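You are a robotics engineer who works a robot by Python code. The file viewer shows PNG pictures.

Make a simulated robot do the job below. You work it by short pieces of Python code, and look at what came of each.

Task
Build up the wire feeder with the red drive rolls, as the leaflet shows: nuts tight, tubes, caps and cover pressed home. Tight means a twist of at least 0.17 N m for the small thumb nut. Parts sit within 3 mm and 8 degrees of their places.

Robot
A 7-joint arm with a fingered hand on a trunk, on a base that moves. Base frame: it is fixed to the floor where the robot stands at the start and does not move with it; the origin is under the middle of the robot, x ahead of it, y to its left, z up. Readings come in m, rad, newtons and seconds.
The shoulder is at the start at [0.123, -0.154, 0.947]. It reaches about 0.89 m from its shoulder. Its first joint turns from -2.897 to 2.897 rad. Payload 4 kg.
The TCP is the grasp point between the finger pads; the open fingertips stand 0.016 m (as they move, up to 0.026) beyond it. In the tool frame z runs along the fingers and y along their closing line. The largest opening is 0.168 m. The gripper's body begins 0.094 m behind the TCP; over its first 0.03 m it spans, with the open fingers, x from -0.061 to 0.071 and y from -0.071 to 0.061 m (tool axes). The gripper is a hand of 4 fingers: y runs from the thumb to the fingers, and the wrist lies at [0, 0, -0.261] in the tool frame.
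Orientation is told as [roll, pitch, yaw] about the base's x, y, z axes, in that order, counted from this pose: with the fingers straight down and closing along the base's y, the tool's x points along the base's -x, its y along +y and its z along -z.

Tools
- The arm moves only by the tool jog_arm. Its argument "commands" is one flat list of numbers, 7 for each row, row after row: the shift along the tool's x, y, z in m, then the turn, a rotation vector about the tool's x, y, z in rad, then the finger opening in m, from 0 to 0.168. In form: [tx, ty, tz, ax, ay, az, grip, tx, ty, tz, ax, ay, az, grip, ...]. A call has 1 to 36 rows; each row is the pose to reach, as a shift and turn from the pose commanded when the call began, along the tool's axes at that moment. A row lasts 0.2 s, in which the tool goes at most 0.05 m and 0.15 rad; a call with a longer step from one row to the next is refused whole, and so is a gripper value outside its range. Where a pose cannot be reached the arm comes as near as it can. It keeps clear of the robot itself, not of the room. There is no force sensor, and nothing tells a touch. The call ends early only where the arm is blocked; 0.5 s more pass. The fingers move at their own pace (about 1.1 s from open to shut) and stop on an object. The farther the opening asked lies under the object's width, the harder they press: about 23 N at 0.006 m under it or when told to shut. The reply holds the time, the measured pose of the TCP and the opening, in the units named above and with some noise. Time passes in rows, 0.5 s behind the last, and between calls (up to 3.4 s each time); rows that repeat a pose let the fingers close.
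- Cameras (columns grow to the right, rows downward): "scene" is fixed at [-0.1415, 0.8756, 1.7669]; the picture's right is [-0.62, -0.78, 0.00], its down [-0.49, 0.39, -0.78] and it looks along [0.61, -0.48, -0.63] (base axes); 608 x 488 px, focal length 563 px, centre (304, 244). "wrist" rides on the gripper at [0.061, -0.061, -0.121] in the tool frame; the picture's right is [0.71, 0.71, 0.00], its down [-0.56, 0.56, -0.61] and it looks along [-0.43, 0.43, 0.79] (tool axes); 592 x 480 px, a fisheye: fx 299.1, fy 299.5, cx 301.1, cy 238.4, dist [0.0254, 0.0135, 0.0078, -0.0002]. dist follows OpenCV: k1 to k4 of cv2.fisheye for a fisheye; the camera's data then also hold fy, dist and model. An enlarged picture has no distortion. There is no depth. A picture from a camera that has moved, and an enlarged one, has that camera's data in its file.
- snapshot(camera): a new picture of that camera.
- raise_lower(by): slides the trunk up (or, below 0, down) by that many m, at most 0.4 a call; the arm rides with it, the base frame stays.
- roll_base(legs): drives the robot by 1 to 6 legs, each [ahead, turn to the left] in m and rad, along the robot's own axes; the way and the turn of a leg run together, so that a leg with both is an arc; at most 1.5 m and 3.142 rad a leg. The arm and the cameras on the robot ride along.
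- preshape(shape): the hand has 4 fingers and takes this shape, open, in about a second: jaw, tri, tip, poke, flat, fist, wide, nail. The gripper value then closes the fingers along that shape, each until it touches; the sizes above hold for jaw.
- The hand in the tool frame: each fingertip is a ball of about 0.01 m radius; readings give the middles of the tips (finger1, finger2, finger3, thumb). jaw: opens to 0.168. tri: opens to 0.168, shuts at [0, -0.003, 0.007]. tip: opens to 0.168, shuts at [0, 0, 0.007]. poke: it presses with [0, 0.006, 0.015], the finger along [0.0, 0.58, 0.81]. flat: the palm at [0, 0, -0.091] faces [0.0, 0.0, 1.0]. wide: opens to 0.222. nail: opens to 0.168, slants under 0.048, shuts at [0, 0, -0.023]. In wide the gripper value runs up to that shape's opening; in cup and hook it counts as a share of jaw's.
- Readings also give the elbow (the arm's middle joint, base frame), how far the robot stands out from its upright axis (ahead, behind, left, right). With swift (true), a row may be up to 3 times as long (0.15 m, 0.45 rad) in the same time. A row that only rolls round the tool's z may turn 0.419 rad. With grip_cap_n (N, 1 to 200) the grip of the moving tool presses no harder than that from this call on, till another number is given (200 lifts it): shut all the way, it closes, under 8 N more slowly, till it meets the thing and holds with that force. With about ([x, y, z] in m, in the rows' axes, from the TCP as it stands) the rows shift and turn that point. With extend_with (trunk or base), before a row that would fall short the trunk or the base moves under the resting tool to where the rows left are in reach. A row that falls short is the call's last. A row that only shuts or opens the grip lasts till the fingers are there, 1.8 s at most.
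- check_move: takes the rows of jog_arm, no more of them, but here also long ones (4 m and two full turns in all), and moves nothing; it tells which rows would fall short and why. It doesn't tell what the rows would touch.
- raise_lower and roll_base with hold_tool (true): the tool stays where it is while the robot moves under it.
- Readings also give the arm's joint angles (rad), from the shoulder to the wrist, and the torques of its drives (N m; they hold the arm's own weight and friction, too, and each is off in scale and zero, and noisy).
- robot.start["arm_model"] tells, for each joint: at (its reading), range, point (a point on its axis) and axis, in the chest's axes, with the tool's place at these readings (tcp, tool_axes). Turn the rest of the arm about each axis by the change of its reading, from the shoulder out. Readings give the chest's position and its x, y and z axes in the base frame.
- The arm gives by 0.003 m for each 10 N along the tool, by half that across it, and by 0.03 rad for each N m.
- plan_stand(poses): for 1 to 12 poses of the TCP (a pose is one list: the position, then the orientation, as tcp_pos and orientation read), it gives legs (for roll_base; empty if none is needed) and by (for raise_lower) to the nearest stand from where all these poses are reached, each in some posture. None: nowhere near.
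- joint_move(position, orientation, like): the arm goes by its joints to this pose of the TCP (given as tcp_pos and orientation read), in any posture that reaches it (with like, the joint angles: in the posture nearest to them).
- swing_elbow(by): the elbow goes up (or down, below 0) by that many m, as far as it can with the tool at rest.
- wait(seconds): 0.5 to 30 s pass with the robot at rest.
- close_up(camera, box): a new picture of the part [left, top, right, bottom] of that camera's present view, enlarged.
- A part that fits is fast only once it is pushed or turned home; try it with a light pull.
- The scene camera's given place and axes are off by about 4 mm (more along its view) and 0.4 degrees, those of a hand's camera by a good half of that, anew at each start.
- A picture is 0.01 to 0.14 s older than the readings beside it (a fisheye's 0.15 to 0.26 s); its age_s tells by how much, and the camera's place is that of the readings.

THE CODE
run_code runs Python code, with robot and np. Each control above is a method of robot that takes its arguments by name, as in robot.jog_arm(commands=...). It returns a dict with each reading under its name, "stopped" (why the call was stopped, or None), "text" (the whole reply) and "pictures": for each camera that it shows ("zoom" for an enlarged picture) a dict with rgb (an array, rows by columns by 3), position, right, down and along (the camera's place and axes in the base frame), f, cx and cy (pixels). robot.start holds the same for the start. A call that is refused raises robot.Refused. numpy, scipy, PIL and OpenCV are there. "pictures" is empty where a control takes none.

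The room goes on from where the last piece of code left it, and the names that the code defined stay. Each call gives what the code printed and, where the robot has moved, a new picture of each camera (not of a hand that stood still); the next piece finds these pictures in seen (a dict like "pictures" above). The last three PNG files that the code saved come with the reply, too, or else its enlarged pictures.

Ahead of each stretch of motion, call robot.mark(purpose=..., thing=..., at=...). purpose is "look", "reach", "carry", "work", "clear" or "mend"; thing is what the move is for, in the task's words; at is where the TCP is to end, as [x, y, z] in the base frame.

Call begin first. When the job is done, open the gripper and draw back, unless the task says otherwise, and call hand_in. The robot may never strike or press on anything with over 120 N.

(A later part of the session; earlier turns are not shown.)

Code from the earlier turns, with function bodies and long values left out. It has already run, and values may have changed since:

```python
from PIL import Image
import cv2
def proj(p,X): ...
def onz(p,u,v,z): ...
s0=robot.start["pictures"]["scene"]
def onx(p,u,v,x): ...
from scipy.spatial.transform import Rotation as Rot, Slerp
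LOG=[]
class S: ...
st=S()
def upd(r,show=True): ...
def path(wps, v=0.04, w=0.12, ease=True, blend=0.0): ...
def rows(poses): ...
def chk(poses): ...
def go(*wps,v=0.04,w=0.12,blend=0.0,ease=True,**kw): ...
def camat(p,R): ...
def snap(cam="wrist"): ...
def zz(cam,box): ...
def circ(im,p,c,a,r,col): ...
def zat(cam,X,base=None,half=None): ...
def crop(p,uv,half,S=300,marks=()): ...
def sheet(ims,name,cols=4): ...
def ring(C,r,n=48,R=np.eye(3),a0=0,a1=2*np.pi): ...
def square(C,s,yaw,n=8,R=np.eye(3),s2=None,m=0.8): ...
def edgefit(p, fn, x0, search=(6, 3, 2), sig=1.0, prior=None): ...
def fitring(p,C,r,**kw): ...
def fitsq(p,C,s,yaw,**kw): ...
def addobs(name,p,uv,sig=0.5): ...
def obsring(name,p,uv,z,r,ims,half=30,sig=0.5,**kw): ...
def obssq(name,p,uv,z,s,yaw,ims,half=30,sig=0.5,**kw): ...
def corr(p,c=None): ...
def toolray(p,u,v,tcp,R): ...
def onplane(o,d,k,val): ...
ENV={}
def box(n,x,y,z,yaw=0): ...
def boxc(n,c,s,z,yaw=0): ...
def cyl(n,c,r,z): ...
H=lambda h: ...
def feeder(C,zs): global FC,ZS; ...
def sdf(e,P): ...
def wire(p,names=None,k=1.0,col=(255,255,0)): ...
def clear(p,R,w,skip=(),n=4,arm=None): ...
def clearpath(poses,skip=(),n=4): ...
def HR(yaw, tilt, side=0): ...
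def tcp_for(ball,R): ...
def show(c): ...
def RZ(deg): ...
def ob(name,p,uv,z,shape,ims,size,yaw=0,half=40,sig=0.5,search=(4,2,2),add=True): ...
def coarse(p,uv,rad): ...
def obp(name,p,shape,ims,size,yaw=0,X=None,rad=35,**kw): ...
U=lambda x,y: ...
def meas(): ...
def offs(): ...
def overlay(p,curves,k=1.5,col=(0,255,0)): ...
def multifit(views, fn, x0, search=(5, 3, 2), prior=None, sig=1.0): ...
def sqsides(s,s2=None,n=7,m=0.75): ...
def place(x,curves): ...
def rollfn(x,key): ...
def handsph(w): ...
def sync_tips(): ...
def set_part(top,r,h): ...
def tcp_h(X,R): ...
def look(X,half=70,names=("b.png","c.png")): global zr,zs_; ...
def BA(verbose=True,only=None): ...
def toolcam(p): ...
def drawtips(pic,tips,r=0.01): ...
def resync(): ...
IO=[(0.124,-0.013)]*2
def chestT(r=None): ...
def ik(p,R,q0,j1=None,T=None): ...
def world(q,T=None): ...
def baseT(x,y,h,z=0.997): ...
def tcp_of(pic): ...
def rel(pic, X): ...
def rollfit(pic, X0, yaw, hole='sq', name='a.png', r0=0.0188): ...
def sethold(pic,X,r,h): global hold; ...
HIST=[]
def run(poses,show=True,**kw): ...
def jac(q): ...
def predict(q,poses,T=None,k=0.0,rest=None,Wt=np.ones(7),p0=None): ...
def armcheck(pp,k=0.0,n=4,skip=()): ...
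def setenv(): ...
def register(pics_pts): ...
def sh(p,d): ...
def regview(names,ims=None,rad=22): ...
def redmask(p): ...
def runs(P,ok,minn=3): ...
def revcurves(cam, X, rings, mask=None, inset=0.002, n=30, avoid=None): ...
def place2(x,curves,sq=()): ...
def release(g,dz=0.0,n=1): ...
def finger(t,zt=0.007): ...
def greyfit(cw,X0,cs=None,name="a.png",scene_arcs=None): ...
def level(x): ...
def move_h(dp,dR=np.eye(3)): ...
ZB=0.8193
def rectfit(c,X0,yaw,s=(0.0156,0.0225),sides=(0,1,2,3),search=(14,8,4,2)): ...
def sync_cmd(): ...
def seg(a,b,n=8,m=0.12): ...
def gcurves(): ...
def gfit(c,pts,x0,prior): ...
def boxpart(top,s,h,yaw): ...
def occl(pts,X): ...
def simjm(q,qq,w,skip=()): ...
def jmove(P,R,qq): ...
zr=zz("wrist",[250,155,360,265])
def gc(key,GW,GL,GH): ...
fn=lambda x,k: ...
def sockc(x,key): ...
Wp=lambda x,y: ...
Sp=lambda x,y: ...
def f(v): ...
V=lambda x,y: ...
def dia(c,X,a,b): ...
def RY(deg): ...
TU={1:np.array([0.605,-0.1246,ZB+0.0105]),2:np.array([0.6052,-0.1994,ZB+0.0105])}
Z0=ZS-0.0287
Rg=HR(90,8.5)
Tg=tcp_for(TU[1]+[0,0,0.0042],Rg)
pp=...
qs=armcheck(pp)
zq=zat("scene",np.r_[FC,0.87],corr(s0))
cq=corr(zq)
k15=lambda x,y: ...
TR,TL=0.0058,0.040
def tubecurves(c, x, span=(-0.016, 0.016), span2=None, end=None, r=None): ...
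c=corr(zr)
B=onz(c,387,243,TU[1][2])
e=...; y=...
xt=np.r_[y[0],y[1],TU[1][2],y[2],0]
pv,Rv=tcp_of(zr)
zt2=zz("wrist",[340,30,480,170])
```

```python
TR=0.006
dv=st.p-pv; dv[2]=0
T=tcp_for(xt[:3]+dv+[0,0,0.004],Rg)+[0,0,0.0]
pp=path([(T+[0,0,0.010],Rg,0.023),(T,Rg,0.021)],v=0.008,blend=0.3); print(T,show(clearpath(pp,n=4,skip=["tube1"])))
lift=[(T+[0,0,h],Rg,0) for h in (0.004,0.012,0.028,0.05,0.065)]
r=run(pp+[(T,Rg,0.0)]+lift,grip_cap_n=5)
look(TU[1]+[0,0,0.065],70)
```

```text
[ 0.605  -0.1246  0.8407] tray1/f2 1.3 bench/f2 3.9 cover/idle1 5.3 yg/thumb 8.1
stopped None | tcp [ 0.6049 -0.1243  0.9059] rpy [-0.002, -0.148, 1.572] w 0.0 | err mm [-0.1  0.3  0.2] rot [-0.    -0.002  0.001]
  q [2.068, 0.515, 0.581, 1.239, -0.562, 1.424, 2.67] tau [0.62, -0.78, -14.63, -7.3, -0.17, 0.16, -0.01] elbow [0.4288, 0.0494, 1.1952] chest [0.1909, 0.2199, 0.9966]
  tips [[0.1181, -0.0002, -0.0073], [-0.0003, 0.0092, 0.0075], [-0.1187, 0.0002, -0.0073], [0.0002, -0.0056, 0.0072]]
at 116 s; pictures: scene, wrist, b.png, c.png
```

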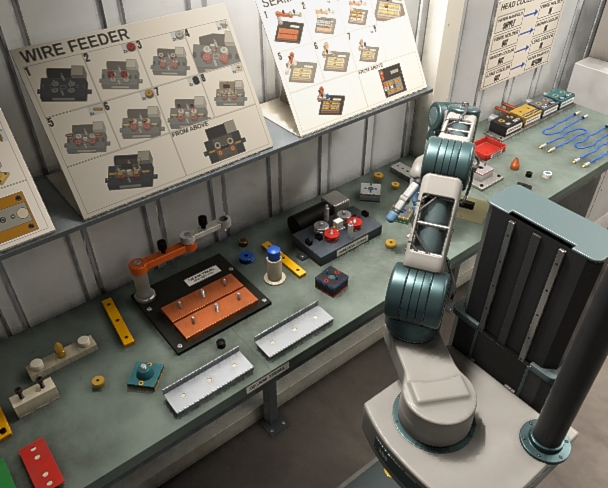

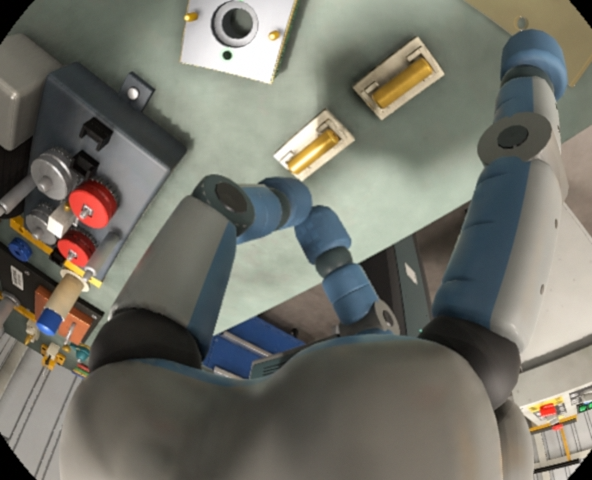

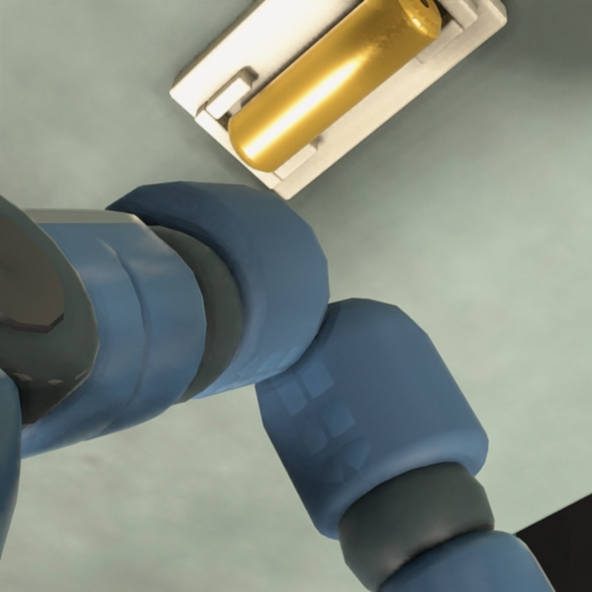

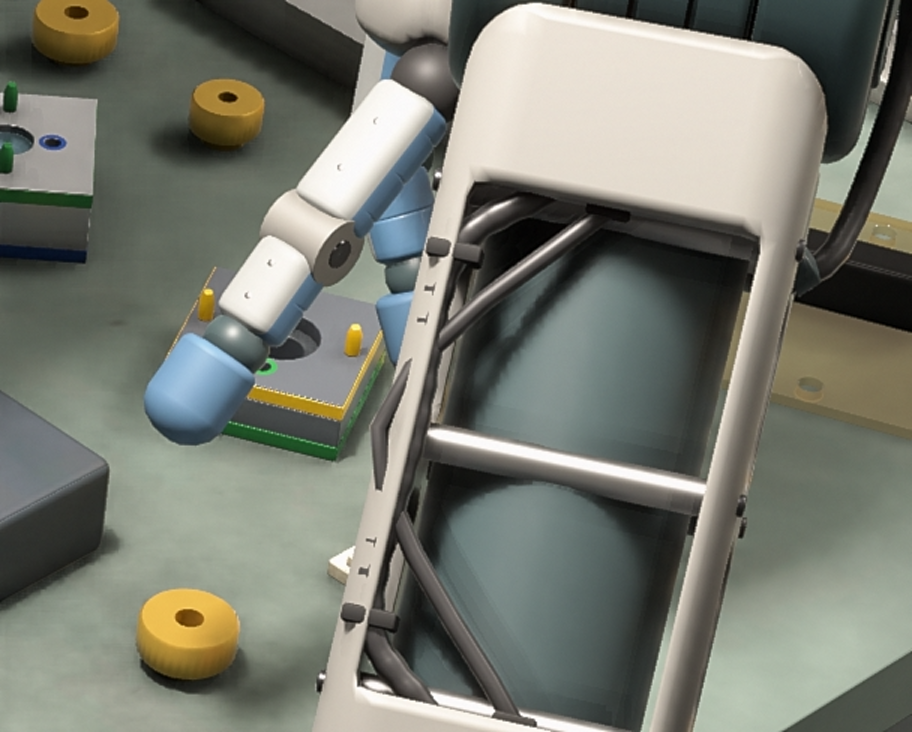

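```python
import inspect
w=snap(); Image.fromarray(w["rgb"]).save("a.png")
look(np.array(TU[1]),60)
print(st.last["text"])
```

```text
clock: 115.8
tcp_pos: [0.6049, -0.1243, 0.9059]
orientation: [-0.002, -0.148, 1.572]
width: 0.0
shape: tip
fingertips: [[0.1181, -0.0002, -0.0073], [-0.0003, 0.0092, 0.0075], [-0.1187, 0.0002, -0.0073], [0.0002, -0.0056, 0.0072]]
joint angles: [2.068, 0.515, 0.581, 1.239, -0.562, 1.424, 2.67]
joint torques: [0.62, -0.78, -14.63, -7.3, -0.17, 0.16, -0.01]
elbow: [0.4288, 0.0494, 1.1952]
joints allow a turn about the tool's z of: [0.349, -3.142]
trunk travel left (down, up): [-0.481, 0.109]
robot x, y, heading: [0.1904, 0.2194, 1.561]
stands out: [0.264, 0.471, 0.267, 0.503]
chest position: [0.1909, 0.2199, 0.9966]
chest axes: [[0.0115, 0.9999, 0.0002], [-0.9999, 0.0115, 0.0], [0.0, -0.0002, 1.0]]
at 116 s; pictures: a.png, b.png, c.png
```

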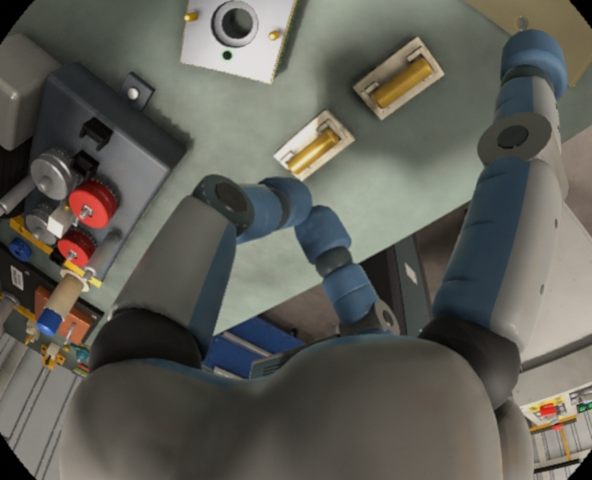

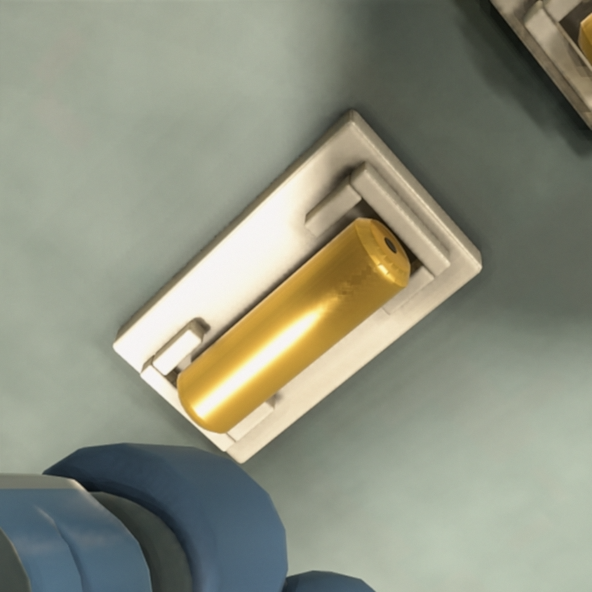

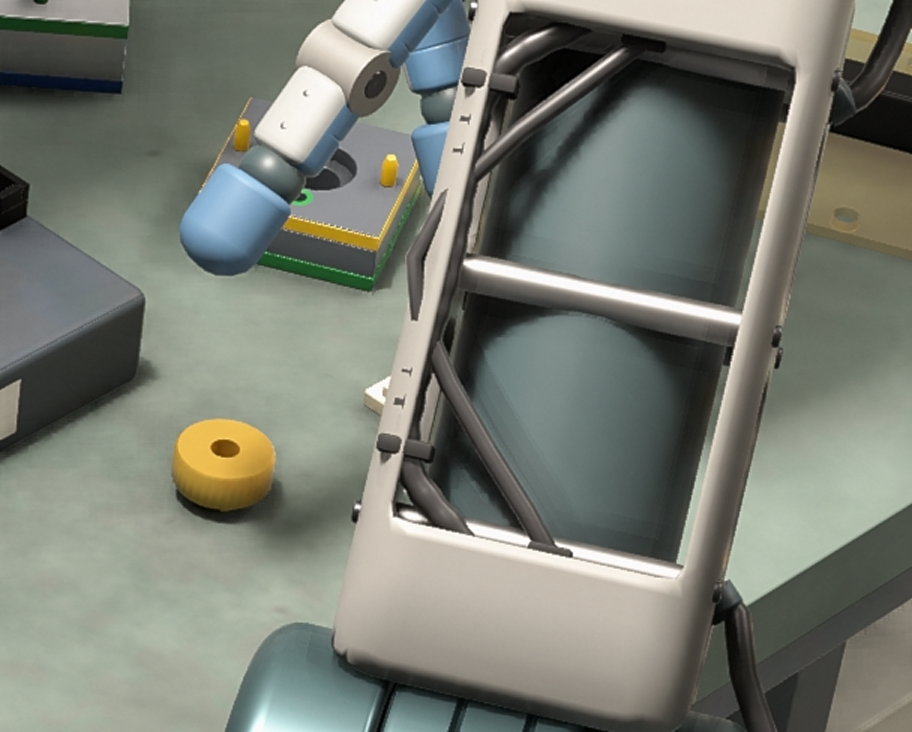

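```python
for L in LOG[-5:]:
    print(L["clock"],L["tcp_pos"],L["orientation"],L["width"],L["fingertips"],L["joint torques"])
for h in HIST[-2:]:
    print([ (np.round(p,4).tolist(),round(float(g),4)) for p,R,g in h[2]])
c=corr(zr)
x,e=multifit([(c,0,1.0)],lambda x,k: tubecurves(c,x),np.r_[TU[1],0,0],prior=[0,0,3e4,0,1e3])
print(x,e, st.p-tcp_of(c)[0])
for L in LOG:
    if L.get("shape")!="tip": print(L["clock"],L.get("shape"),L["width"],L["fingertips"])
```

```text
105.8 [0.7268, 0.058, 0.897] [-0.002, 0.216, 3.077] 0.0192 [[0.108, 0.0005, -0.0012], [-0.0003, 0.0197, 0.006], [-0.1094, 0.0004, -0.0013], [0.0003, -0.018, 0.007]] [0.2, -0.09, -11.5, -7.12, -0.07, -0.45, -0.04]
106.9 [0.7272, 0.0563, 0.8903] [-0.002, 0.216, 3.077] 0.0189 [[0.108, 0.0005, -0.0012], [-0.0003, 0.0197, 0.006], [-0.1094, 0.0004, -0.0013], [0.0003, -0.018, 0.007]] [0.14, 0.0, -11.12, -7.08, 0.02, -0.51, -0.03]
108.5 [0.7283, 0.0567, 0.8879] [-0.001, 0.217, 3.078] 0.0311 [[0.108, 0.0005, -0.0012], [0.0003, 0.0222, 0.0047], [-0.1094, 0.0004, -0.0013], [0.0005, -0.0208, 0.0044]] [1.2, 0.05, -10.97, -7.0, 0.15, -0.13, 0.08]
112.6 [0.6048, -0.1267, 0.8631] [-0.001, -0.151, 1.571] 0.0234 [[0.1246, -0.0002, -0.0129], [0.0004, 0.0212, 0.0077], [-0.1236, -0.0001, -0.0134], [-0.0009, -0.021, 0.0072]] [0.04, -0.1, -14.99, -6.6, -0.11, 0.06, -0.04]
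115.8 [0.6049, -0.1243, 0.9059] [-0.002, -0.148, 1.572] 0.0 [[0.1181, -0.0002, -0.0073], [-0.0003, 0.0092, 0.0075], [-0.1187, 0.0002, -0.0073], [0.0002, -0.0056, 0.0072]] [0.62, -0.78, -14.63, -7.3, -0.17, 0.16, -0.01]
[([0.7273, 0.0565, 0.887], 0.03), ([0.7267, 0.0565, 0.8929], 0.0303), ([0.7251, 0.0565, 0.9065], 0.0309), ([0.7202, 0.0552, 0.9294], 0.031), ([0.7085, 0.0429, 0.9415], 0.0305), ([0.6936, 0.0244, 0.9449], 0.0299), ([0.6787, 0.0058, 0.9484], 0.0292), ([0.6638, -0.0127, 0.9518], 0.0286), ([0.6506, -0.0303, 0.9532], 0.028), ([0.6425, -0.0451, 0.9485], 0.0277), ([0.6355, -0.0591, 0.9424], 0.0274), ([0.6285, -0.0732, 0.9364], 0.027), ([0.6215, -0.0873, 0.9303], 0.0267), ([0.6145, -0.1014, 0.9242], 0.0264), ([0.6078, -0.115, 0.9174], 0.0261), ([0.605, -0.1221, 0.9001], 0.0254), ([0.605, -0.1245, 0.8753], 0.0245), ([0.605, -0.1256, 0.8629], 0.024)]
[([0.605, -0.1256, 0.8629], 0.024), ([0.605, -0.1253, 0.8592], 0.0237), ([0.605, -0.1247, 0.8518], 0.0231), ([0.605, -0.1246, 0.8444], 0.0217), ([0.605, -0.1246, 0.8407], 0.021), ([0.605, -0.1246, 0.8407], 0.0), ([0.605, -0.1246, 0.8447], 0.0), ([0.605, -0.1246, 0.8527], 0.0), ([0.605, -0.1246, 0.8687], 0.0), ([0.605, -0.1246, 0.8907], 0.0), ([0.605, -0.1246, 0.9057], 0.0)]
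[ 0.6045 -0.1251  0.8298 -0.0037  0.    ] 0.49313699937114785 [ 0.0022 -0.0025 -0.0001]
at 116 s; pictures: none, as the robot has not moved
```

```python
for k in range(3):
    p=zat("wrist",np.array(TU[1]),corr(snap()),60); c=corr(p)
    x,e=multifit([(c,0,1.0)],lambda x,k: tubecurves(c,x),np.r_[TU[1],0,0],prior=[0,0,3e4,0,1e3])
    dv=st.p-tcp_of(p)[0]
    print(x,round(e,2),dv,x[:3]+dv, Rot.from_matrix(tcp_of(p)[1]@st.R.T).as_rotvec())
print(TU)
for k in ["tray1","tube1","clipi2","clipo2","yg","nutA"]: print(k,ENV[k])
```

```text
[ 0.6045 -0.1251  0.8298 -0.0024  0.    ] 0.48 [ 0.0005 -0.0003 -0.0007] [ 0.605  -0.1254  0.8291] [ 0.0007 -0.0003  0.0006]
[ 0.6045 -0.1251  0.8298 -0.0029  0.    ] 0.52 [ 0.0005 -0.0003 -0.0007] [ 0.605  -0.1254  0.8291] [ 0.0007 -0.0003  0.0006]
[ 0.6045 -0.1251  0.8298 -0.0041  0.    ] 0.51 [ 0.0005 -0.0003 -0.0007] [ 0.605  -0.1254  0.8291] [ 0.0007 -0.0003  0.0006]
{1: array([ 0.605 , -0.1246,  0.8298]), 2: array([ 0.6052, -0.1994,  0.8298])}
tray1 ('box', array([ 0.605 , -0.1246,  0.8216]), array([0.0145, 0.0258, 0.0024]), np.float64(0.0))
tube1 ('box', array([ 0.605 , -0.1246,  0.8274]), array([0.0058, 0.02  , 0.0081]), np.float64(0.0))
clipi2 ('box', array([ 0.7285, -0.0094,  0.8602]), array([0.009 , 0.006 , 0.0065]), np.float64(0.0))
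clipo2 ('box', array([ 0.7285, -0.0434,  0.8602]), array([0.009 , 0.006 , 0.0065]), np.float64(0.0))
yg ('box', array([ 0.692 , -0.148 ,  0.8308]), array([0.029 , 0.029 , 0.0115]), np.float64(0.4886921905584123))
nutA ('cyl', array([ 0.6164, -0.0337,  0.8283]), array([0.015, 0.009]), 0)
at 116 s; pictures: 383_zoom.png, 385_zoom.png, 387_zoom.png
```

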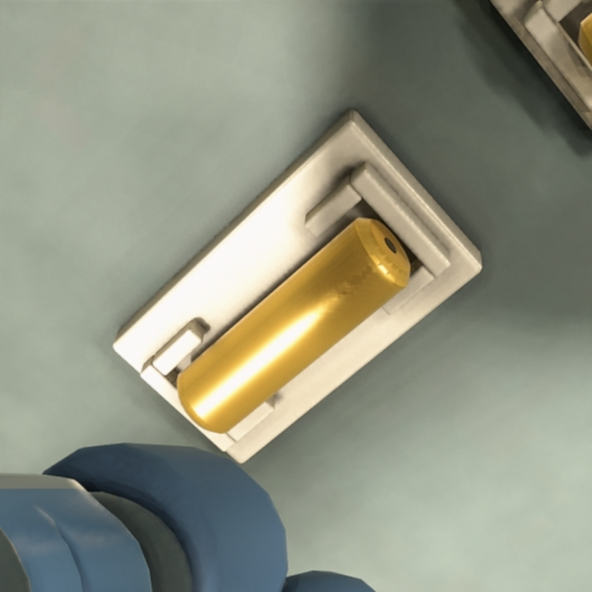

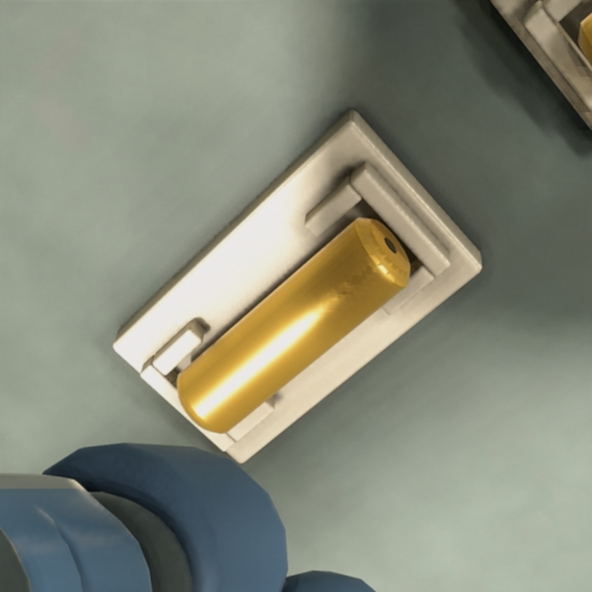

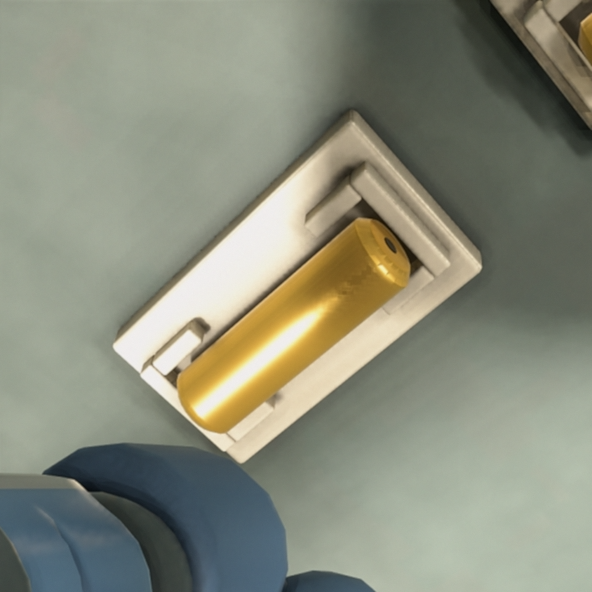

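```python
Rg=HR(90,8.5); TU[1]=np.array([0.605,-0.1249,0.8298])
Pg=tcp_for(TU[1]+[0,0,0.0033],Rg); print(Pg)
st.idle=IO
pp=path([(Pg+[0,0,0.03],Rg,0.022,0.03),(Pg,Rg,0.022,0.012)])
print([np.round(p[2],4) for p,R,g in pp],[round(g,4) for p,R,g in pp])
print(show(clearpath(pp,n=6)))
if chk(pp):
    robot.mark(purpose="mend",thing="first brass tube",at=[float(v) for v in Pg])
    run(pp)
    look(TU[1],60)
```

```text
[ 0.605  -0.1259  0.84  ]
[np.float64(0.8919), np.float64(0.8677), np.float64(0.8566), np.float64(0.8456), np.float64(0.84)] [np.float64(0.0085), np.float64(0.022), np.float64(0.022), np.float64(0.022), np.float64(0.022)]
tray1/f2 1.0 bench/f2 3.2 cover/idle1 4.5 tube1/f2 5.1 yg/thumb 6.8 tray2/idle1 16.9
5 rows: every row is in reach
fingertips at the last pose, as now bent (base frame): [[0.605, -0.243, 0.83], [0.596, -0.125, 0.833], [0.605, -0.01, 0.864], [0.611, -0.125, 0.833]]
stopped None | tcp [ 0.6047 -0.1243  0.8401] rpy [-0.002, -0.15, 1.572] w 0.0225 | err mm [-0.3  1.6  0.1] rot [ 0.002 -0.002  0.001]
  q [1.993, 0.567, 0.635, 1.377, -0.257, 1.243, 2.379] tau [0.96, -0.79, -14.63, -7.11, -0.06, 0.18, 0.01] elbow [0.4435, 0.0573, 1.1869] chest [0.1909, 0.22, 0.9966]
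  tips [[0.1233, 0.0001, -0.0113], [0.0004, 0.0198, 0.0057], [-0.1242, 0.0001, -0.013], [0.0001, -0.02, 0.007]]
at 117 s; pictures: scene, wrist, b.png, c.png
```

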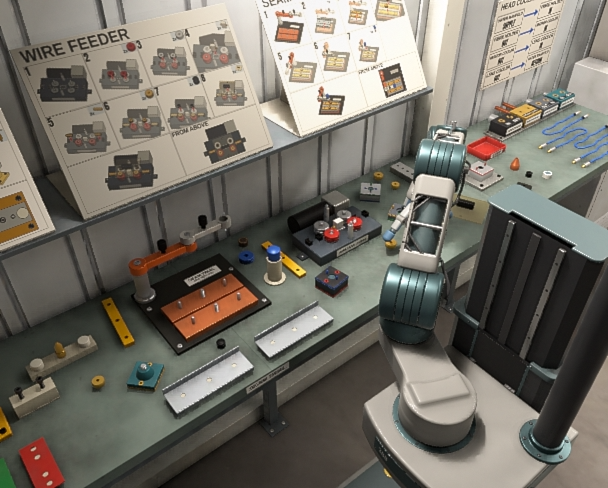

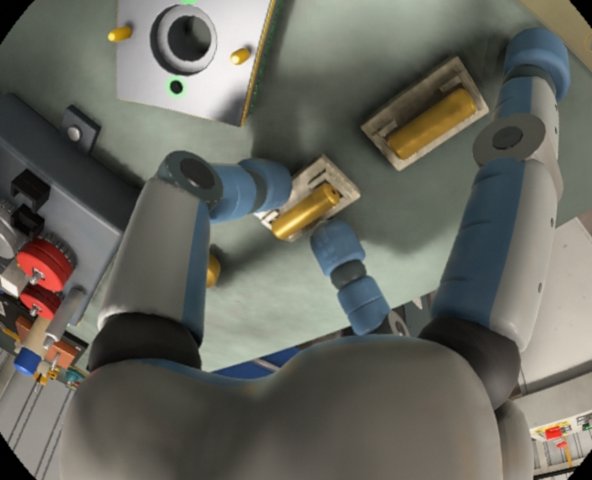

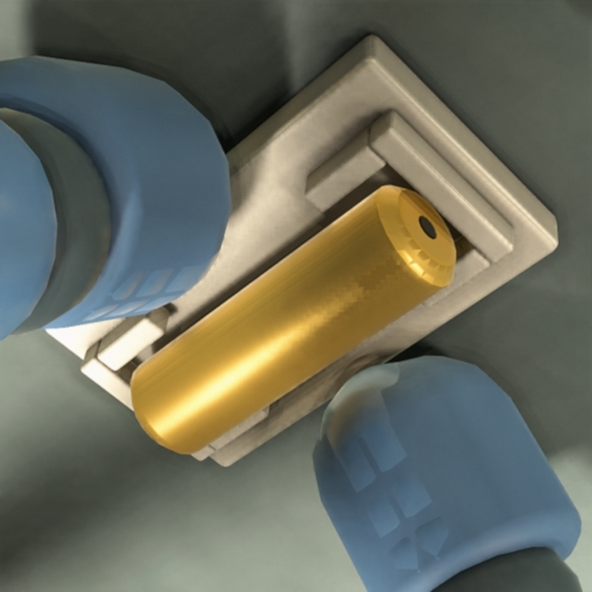

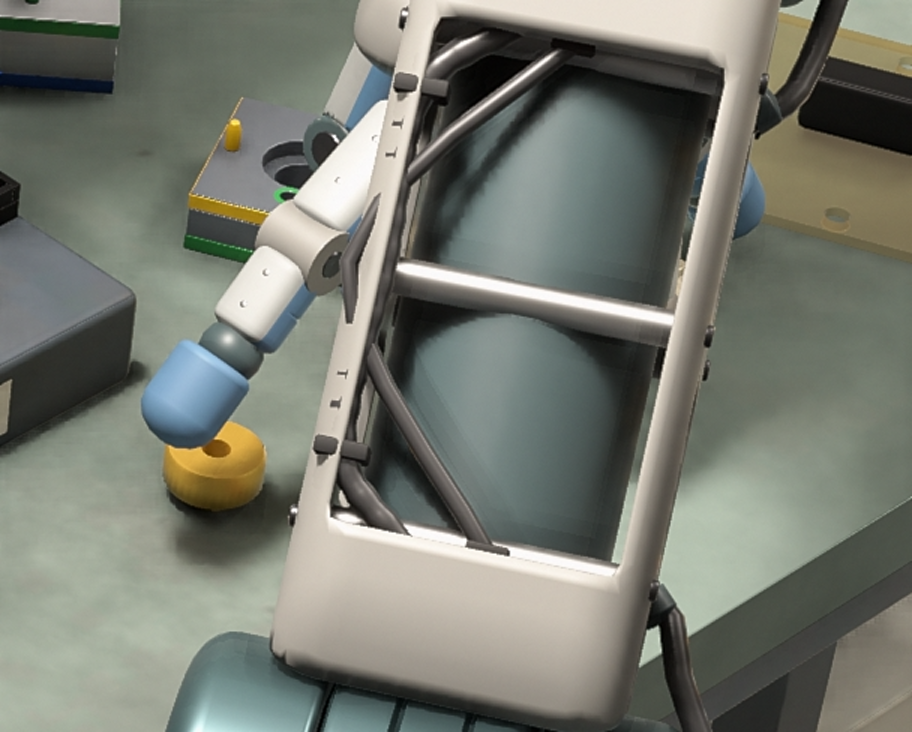

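```python
def tubefit(X0,yaw=0,half=60,prior=None,**kw):
    p=zat("wrist",np.array(X0),corr(snap()),half); c=corr(p)
    x,e=multifit([(c,0,1.0)],lambda x,k: tubecurves(c,x,**kw),np.r_[X0,yaw,0],search=(10,5,3,2),prior=prior or [0,0,300,0,300])
    pv,Rv=tcp_of(p); return p,c,x,e,Rv.T@(x[:3]-pv),st.p-pv
p,c,x,e,h,dv=tubefit(TU[1]); print(x,e,h,dv)
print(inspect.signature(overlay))
im=p["rgb"].copy()
for P in tubecurves(c,x):
    for u,v in proj(c,P): cv2.circle(im,(int(round(u)),int(round(v))),1,(255,0,0),-1)
Image.fromarray(im).save("a.png")
```

```text
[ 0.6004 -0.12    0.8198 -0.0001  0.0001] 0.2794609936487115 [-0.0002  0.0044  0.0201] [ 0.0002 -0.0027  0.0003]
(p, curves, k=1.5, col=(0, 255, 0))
at 117 s; pictures: a.png
```

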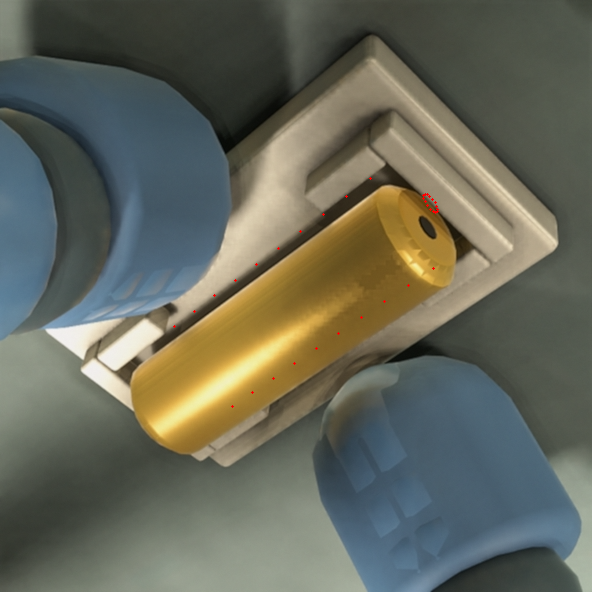

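```python
B=onz(c,(428,226),0.8298); print(B)
B=np.ravel(B)
x,e=multifit([(c,0,1.0)],lambda x,k: tubecurves(c,x),np.r_[B+[0,0.02,0],0,0],search=(6,4,3,2),prior=[0,0,300,0,300])
pv,Rv=tcp_of(p); print(x,e,Rv.T@(x[:3]-pv),st.p-pv)
im=p["rgb"].copy()
for P in tubecurves(c,x):
    for u,v in proj(c,P): cv2.circle(im,(int(round(u)),int(round(v))),1,(255,0,0),-1)
Image.fromarray(im).save("a.png")
```

```text
Traceback (most recent call last):
  File "code111", line 2, in <module>
    B=onz(c,(428,226),0.8298); print(B)
TypeError: onz() missing 1 required positional argument: 'z'
at 117 s; pictures: none, as the robot has not moved
```

```python
B=np.ravel(onz(c,428,226,0.8298)); print(B)
x,e=multifit([(c,0,1.0)],lambda x,k: tubecurves(c,x),np.r_[B+[0,0.02,0],0,0],search=(6,4,3,2),prior=[0,0,300,0,300])
pv,Rv=tcp_of(p); print(x,e,Rv.T@(x[:3]-pv),st.p-pv)
def dots(p,c,curves,name="a.png"):
    im=p["rgb"].copy()
    for P in curves:
        for u,v in proj(c,P): cv2.circle(im,(int(round(u)),int(round(v))),1,(255,0,0),-1)
    Image.fromarray(im).save(name)
dots(p,c,tubecurves(c,x))
```

```text
<lambda> (h)
[ 0.6034 -0.1426  0.8298]
[ 0.6041 -0.1231  0.8311 -0.0036 -0.0003] 0.18684469178030666 [0.0012 0.0007 0.0085] [ 0.0002 -0.0027  0.0003]
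at 117 s; pictures: a.png
```

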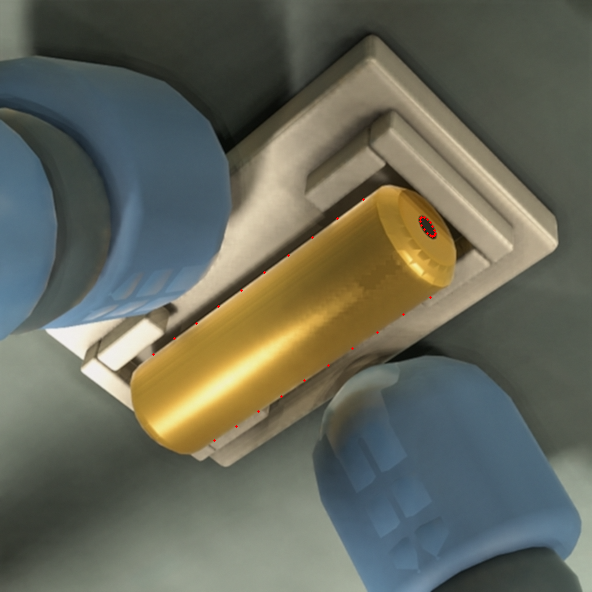

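```python
P=st.p.copy()
pp=[(P,Rg,0.0),(P,Rg,0.0),(P+[0,0,0.004],Rg,0),(P+[0,0,0.012],Rg,0),(P+[0,0,0.022],Rg,0),(P+[0,0,0.035],Rg,0),(P+[0,0,0.045],Rg,0)]
robot.mark(purpose="mend",thing="first brass tube",at=[float(v) for v in pp[-1][0]])
run(pp,grip_cap_n=7)
look(st.p+st.R@[0,0,0.01],60)
```

```text
stopped None | tcp [ 0.604  -0.1261  0.8839] rpy [-0.002, -0.148, 1.572] w 0.0 | err mm [-1.  -0.2 -1.1] rot [-0.    -0.002  0.001]
  q [2.023, 0.553, 0.592, 1.29, -0.401, 1.368, 2.513] tau [0.98, -0.7, -14.78, -7.34, -0.2, 0.19, 0.0] elbow [0.4306, 0.0587, 1.1935] chest [0.1911, 0.2198, 0.9965]
  tips [[0.1233, 0.0001, -0.0113], [-0.0004, 0.0093, 0.0072], [-0.1242, 0.0001, -0.013], [0.0002, -0.0081, 0.007]]
at 119 s; pictures: scene, wrist, b.png, c.png
```

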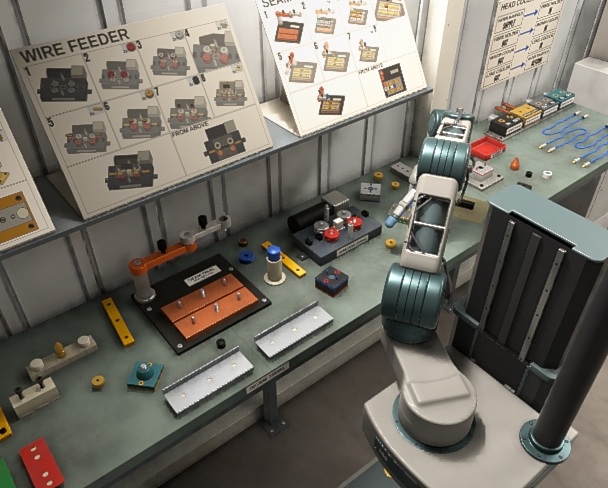

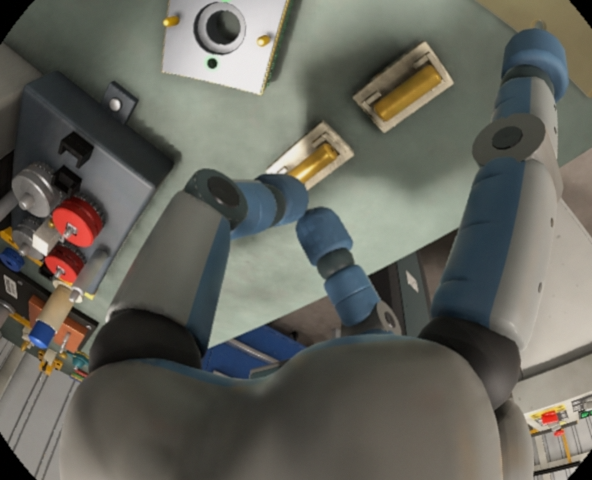

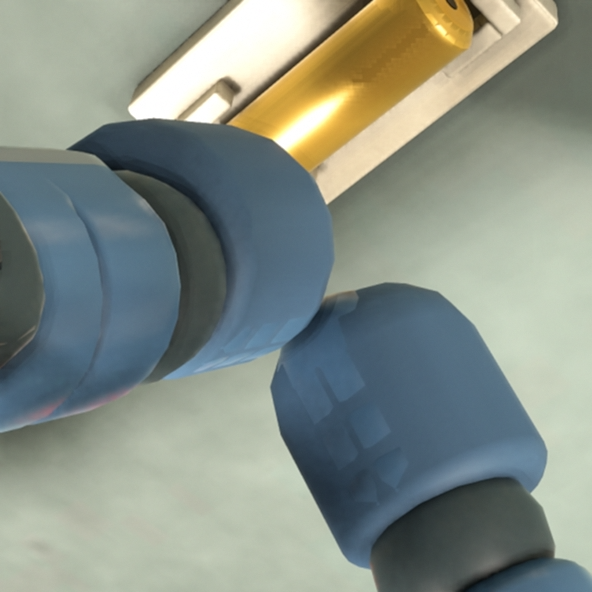

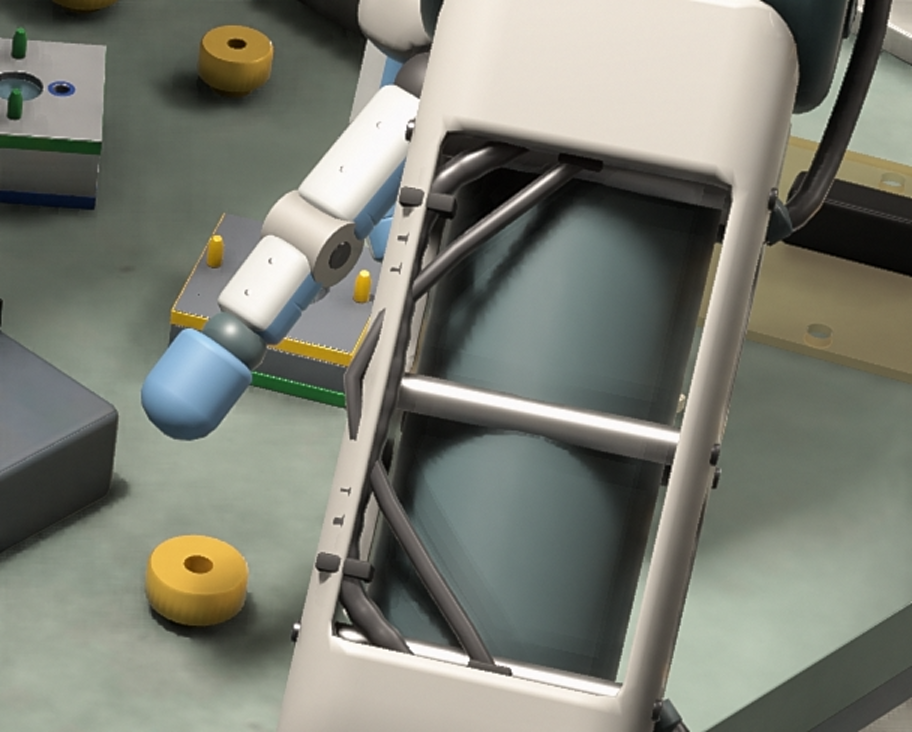

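```python
print(len(LOG),len(HIST))
for L in LOG[-22:]:
    print(L["clock"],L["tcp_pos"],L["width"],L["fingertips"])
for h in HIST[-12:]:
    print(len(h[2])-1,[(round(float(p[2]),4),round(float(g),4)) for p,R,g in h[2]][:14])
print(st.last["text"])
```

```text
48 25
69.5 [0.5894, 0.1, 0.8383] 0.0332 [[0.1236, -0.0002, -0.0132], [0.0004, 0.0268, 0.0075], [-0.1241, 0.0001, -0.0129], [-0.0009, -0.0275, 0.0068]]
70.8 [0.5865, 0.0963, 0.9152] 0.0349 [[0.1026, 0.0004, 0.0021], [0.0, 0.0261, 0.0058], [-0.1047, 0.0, 0.0008], [0.0002, -0.0263, 0.0062]]
73.1 [0.7428, 0.0161, 0.9055] 0.0356 [[0.0973, 0.0002, 0.0043], [0.0, 0.0261, 0.0058], [-0.0978, -0.0002, 0.0042], [-0.0008, -0.0255, 0.0057]]
74.5 [0.7422, 0.0159, 0.8817] 0.0358 [[0.0973, 0.0002, 0.0043], [0.0, 0.0261, 0.0058], [-0.0978, -0.0002, 0.0042], [-0.0008, -0.0255, 0.0057]]
76.1 [0.7429, 0.0161, 0.8804] 0.0512 [[0.1241, 0.0003, -0.012], [0.0001, 0.0341, 0.0065], [-0.1239, 0.0001, -0.0122], [0.0, -0.0357, 0.0068]]
78.7 [0.5935, 0.1582, 0.9633] 0.055 [[0.1238, -0.0007, -0.0132], [0.0002, 0.0364, 0.0066], [-0.1239, 0.0001, -0.0122], [-0.0003, -0.0376, 0.0061]]
82.0 [0.5988, 0.7375, 0.9624] 0.055 [[0.1238, -0.0007, -0.0132], [0.0002, 0.0364, 0.0066], [-0.1239, 0.0001, -0.0122], [-0.0003, -0.0376, 0.0061]]
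84.2 [0.5871, 0.8083, 0.8599] 0.0548 [[0.1238, -0.0007, -0.0132], [0.0002, 0.0364, 0.0066], [-0.1239, 0.0001, -0.0122], [-0.0003, -0.0376, 0.0061]]
86.7 [0.5852, 0.8108, 0.8387] 0.035 [[0.1158, 0.0002, -0.0042], [0.0004, 0.0252, 0.006], [-0.1191, -0.0002, -0.0084], [0.0004, -0.0258, 0.0055]]
91.8 [0.7407, 0.0985, 0.9091] 0.0347 [[0.0968, -0.0004, 0.0051], [0.0001, 0.0246, 0.0056], [-0.0984, 0.0, 0.0048], [0.0004, -0.0258, 0.0055]]
93.8 [0.7402, 0.0963, 0.8812] 0.0349 [[0.0968, -0.0004, 0.0051], [0.0001, 0.0246, 0.0056], [-0.0984, 0.0, 0.0048], [0.0004, -0.0258, 0.0055]]
95.5 [0.7404, 0.0964, 0.8811] 0.0529 [[0.1215, 0.0002, -0.0121], [0.0001, 0.0352, 0.0061], [-0.1227, 0.0003, -0.0127], [0.0, -0.0352, 0.0065]]
98.4 [0.636, 0.2954, 0.875] 0.0355 [[0.1244, -0.0003, -0.013], [-0.0002, 0.0266, 0.0062], [-0.1238, 0.0, -0.013], [-0.0001, -0.0275, 0.0068]]
101.8 [0.6353, 0.2953, 0.9431] 0.0188 [[0.1029, 0.0004, 0.0021], [0.0, 0.02, 0.0066], [-0.105, -0.0002, 0.0011], [0.0003, -0.018, 0.007]]
104.2 [0.6896, 0.0704, 0.9608] 0.0184 [[0.102, 0.0003, 0.0037], [-0.0003, 0.0197, 0.006], [-0.1015, -0.0002, 0.0035], [0.0003, -0.018, 0.007]]
105.8 [0.7268, 0.058, 0.897] 0.0192 [[0.108, 0.0005, -0.0012], [-0.0003, 0.0197, 0.006], [-0.1094, 0.0004, -0.0013], [0.0003, -0.018, 0.007]]
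106.9 [0.7272, 0.0563, 0.8903] 0.0189 [[0.108, 0.0005, -0.0012], [-0.0003, 0.0197, 0.006], [-0.1094, 0.0004, -0.0013], [0.0003, -0.018, 0.007]]
108.5 [0.7283, 0.0567, 0.8879] 0.0311 [[0.108, 0.0005, -0.0012], [0.0003, 0.0222, 0.0047], [-0.1094, 0.0004, -0.0013], [0.0005, -0.0208, 0.0044]]
112.6 [0.6048, -0.1267, 0.8631] 0.0234 [[0.1246, -0.0002, -0.0129], [0.0004, 0.0212, 0.0077], [-0.1236, -0.0001, -0.0134], [-0.0009, -0.021, 0.0072]]
115.8 [0.6049, -0.1243, 0.9059] 0.0 [[0.1181, -0.0002, -0.0073], [-0.0003, 0.0092, 0.0075], [-0.1187, 0.0002, -0.0073], [0.0002, -0.0056, 0.0072]]
117.2 [0.6047, -0.1243, 0.8401] 0.0225 [[0.1233, 0.0001, -0.0113], [0.0004, 0.0198, 0.0057], [-0.1242, 0.0001, -0.013], [0.0001, -0.02, 0.007]]
119.1 [0.604, -0.1261, 0.8839] 0.0 [[0.1233, 0.0001, -0.0113], [-0.0004, 0.0093, 0.0072], [-0.1242, 0.0001, -0.013], [0.0002, -0.0081, 0.007]]
23 [(0.8382, 0.0), (0.8441, 0.0), (0.8679, 0.0), (0.8991, 0.0), (0.9186, 0.0), (0.9314, 0.0), (0.9442, 0.0), (0.9569, 0.0), (0.9642, 0.0), (0.965, 0.0), (0.965, 0.0), (0.965, 0.0), (0.965, 0.0), (0.965, 0.0)]
8 [(0.9088, 0.0), (0.9084, 0.0), (0.9077, 0.0), (0.9043, 0.0), (0.8989, 0.0), (0.8935, 0.0), (0.888, 0.0), (0.8826, 0.0), (0.8799, 0.0)]
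3 [(0.8799, 0.0), (0.8791, 0.0), (0.8791, 0.05), (0.8791, 0.05)]
12 [(0.8791, 0.05), (0.8904, 0.05), (0.9129, 0.05), (0.9314, 0.0491), (0.9462, 0.0473), (0.9592, 0.0455), (0.9607, 0.0433), (0.9546, 0.041), (0.9473, 0.0387), (0.9306, 0.0376), (0.9079, 0.0369), (0.8852, 0.0363), (0.8738, 0.036)]
10 [(0.8738, 0.036), (0.87, 0.0354), (0.8625, 0.0341), (0.8548, 0.0327), (0.851, 0.032), (0.851, 0.0), (0.857, 0.0), (0.871, 0.0), (0.896, 0.0), (0.926, 0.0), (0.941, 0.0)]
6 [(0.9596, 0.0), (0.9551, 0.0), (0.9453, 0.0), (0.9289, 0.0), (0.912, 0.0), (0.9015, 0.0), (0.8968, 0.0)]
4 [(0.8968, 0.0), (0.8962, 0.0), (0.8935, 0.0), (0.8905, 0.0), (0.889, 0.0)]
3 [(0.889, 0.0), (0.887, 0.0), (0.887, 0.03), (0.887, 0.03)]
17 [(0.887, 0.03), (0.8929, 0.0303), (0.9065, 0.0309), (0.9294, 0.031), (0.9415, 0.0305), (0.9449, 0.0299), (0.9484, 0.0292), (0.9518, 0.0286), (0.9532, 0.028), (0.9485, 0.0277), (0.9424, 0.0274), (0.9364, 0.027), (0.9303, 0.0267), (0.9242, 0.0264)]
10 [(0.8629, 0.024), (0.8592, 0.0237), (0.8518, 0.0231), (0.8444, 0.0217), (0.8407, 0.021), (0.8407, 0.0), (0.8447, 0.0), (0.8527, 0.0), (0.8687, 0.0), (0.8907, 0.0), (0.9057, 0.0)]
5 [(0.9057, 0.0), (0.8919, 0.0085), (0.8677, 0.022), (0.8566, 0.022), (0.8456, 0.022), (0.84, 0.022)]
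7 [(0.84, 0.022), (0.84, 0.0), (0.84, 0.0), (0.844, 0.0), (0.852, 0.0), (0.862, 0.0), (0.875, 0.0), (0.885, 0.0)]
clock: 119.1
tcp_pos: [0.604, -0.1261, 0.8839]
orientation: [-0.002, -0.148, 1.572]
width: 0.0
shape: tip
fingertips: [[0.1233, 0.0001, -0.0113], [-0.0004, 0.0093, 0.0072], [-0.1242, 0.0001, -0.013], [0.0002, -0.0081, 0.007]]
joint angles: [2.023, 0.553, 0.592, 1.29, -0.401, 1.368, 2.513]
joint torques: [0.98, -0.7, -14.78, -7.34, -0.2, 0.19, 0.0]
elbow: [0.4306, 0.0587, 1.1935]
joints allow a turn about the tool's z of: [0.349, -3.491]
trunk travel left (down, up): [-0.481, 0.109]
robot x, y, heading: [0.1904, 0.2194, 1.561]
stands out: [0.264, 0.48, 0.267, 0.503]
chest position: [0.1911, 0.2198, 0.9965]
chest axes: [[0.0115, 0.9999, 0.0002], [-0.9999, 0.0115, 0.0002], [0.0002, -0.0002, 1.0]]
at 119 s; pictures: none, as the robot has not moved
```

```python
Pg=tcp_for(TU[1]+[0,-0.0004,0.0038],Rg); print(Pg)
pp=path([(Pg+[0,0,0.022],Rg,0.02,0.02),(Pg,Rg,0.02,0.012)])
pp=pp+[(Pg,Rg,0.02)]+[(Pg,Rg,0.0)]*4
print([np.round(p[2],4) for p,R,g in pp],[round(g,4) for p,R,g in pp])
robot.mark(purpose="mend",thing="first brass tube",at=[float(v) for v in Pg])
t0=st.last["clock"]; run(pp,grip_cap_n=6); print(len(pp),st.last["clock"]-t0)
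look(TU[1],60)
```

```text
[ 0.605  -0.1263  0.8405]
[np.float64(0.8752), np.float64(0.8583), np.float64(0.8464), np.float64(0.8405), np.float64(0.8405), np.float64(0.8405), np.float64(0.8405), np.float64(0.8405), np.float64(0.8405)] [np.float64(0.0088), np.float64(0.02), np.float64(0.02), np.float64(0.02), 0.02, 0.0, 0.0, 0.0, 0.0]
stopped None | tcp [ 0.6047 -0.1266  0.8426] rpy [-0.004, -0.148, 1.574] w 0.0096 | err mm [-0.3 -0.3  2.1] rot [-0.    -0.004  0.003]
  q [1.983, 0.581, 0.641, 1.361, -0.262, 1.253, 2.381] tau [0.64, 0.08, -14.14, -5.86, 0.16, 0.15, -0.07] elbow [0.444, 0.0549, 1.1872] chest [0.191, 0.22, 0.9965]
  tips [[0.1107, -0.0001, -0.0033], [-0.0002, 0.016, 0.0068], [-0.1113, -0.0004, -0.0025], [0.0003, -0.0138, 0.0066]]
9 2.700000000000003
at 122 s; pictures: scene, wrist, b.png, c.png
```

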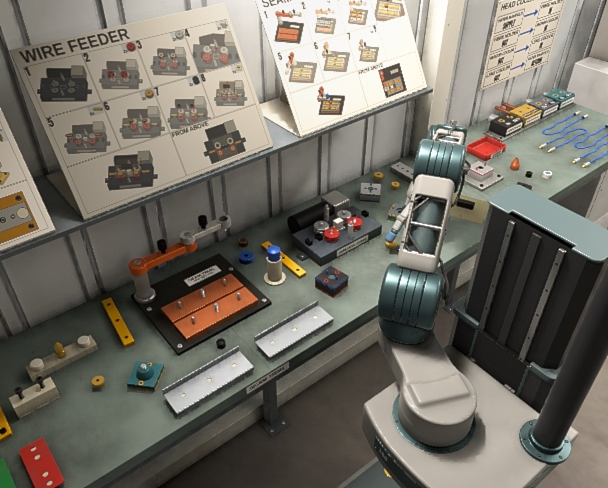

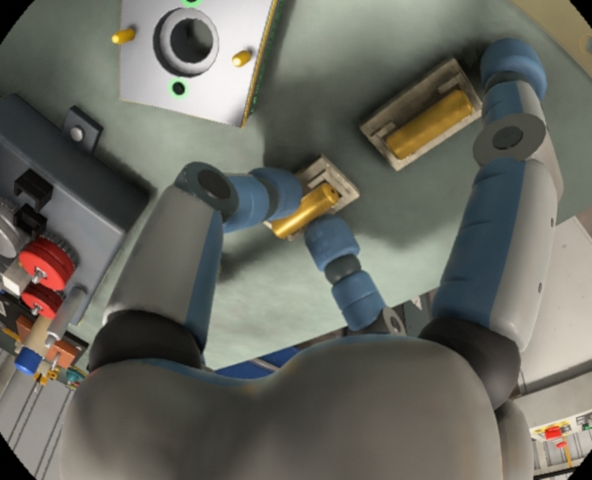

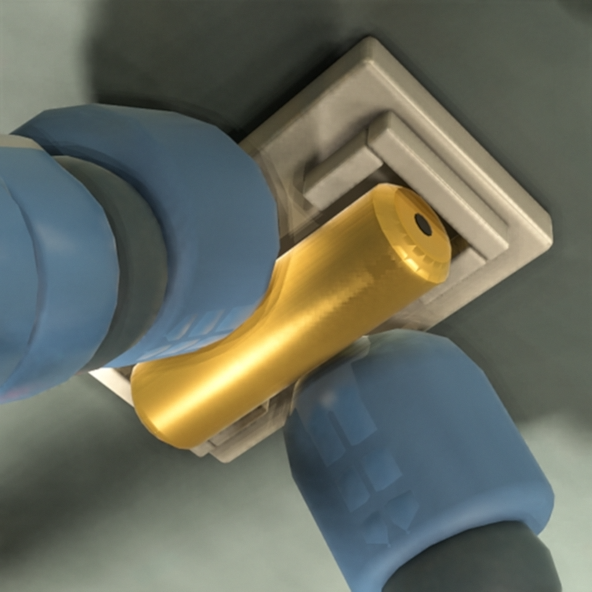

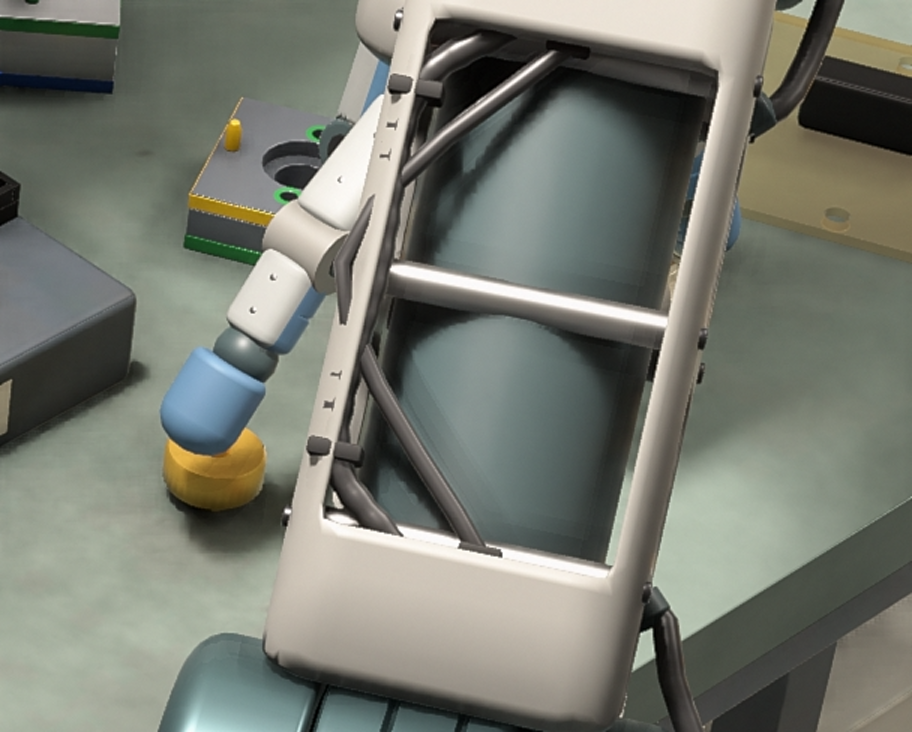

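```python
P=st.p.copy(); sync_tips()
pp=[(P+[0,0,d],Rg,0) for d in (0.004,0.010,0.018,0.027,0.033)]
robot.mark(purpose="carry",thing="first brass tube",at=[float(v) for v in pp[-1][0]])
run(pp)
look(st.p+st.R@[0,0,0.01],60)
```

```text
stopped None | tcp [ 0.6051 -0.1257  0.8727] rpy [-0.002, -0.15, 1.572] w 0.0 | err mm [ 0.1  0.6 -0.8] rot [ 0.002 -0.002  0.001]
  q [1.998, 0.576, 0.604, 1.311, -0.349, 1.337, 2.463] tau [0.89, -0.44, -14.41, -7.39, -0.23, 0.14, 0.03] elbow [0.4357, 0.0574, 1.191] chest [0.191, 0.2199, 0.9965]
  tips [[0.1169, 0.0006, -0.0069], [-0.0004, 0.0091, 0.0063], [-0.1181, -0.0001, -0.007], [-0.0003, -0.0081, 0.0069]]
at 123 s; pictures: scene, wrist, b.png, c.png
```

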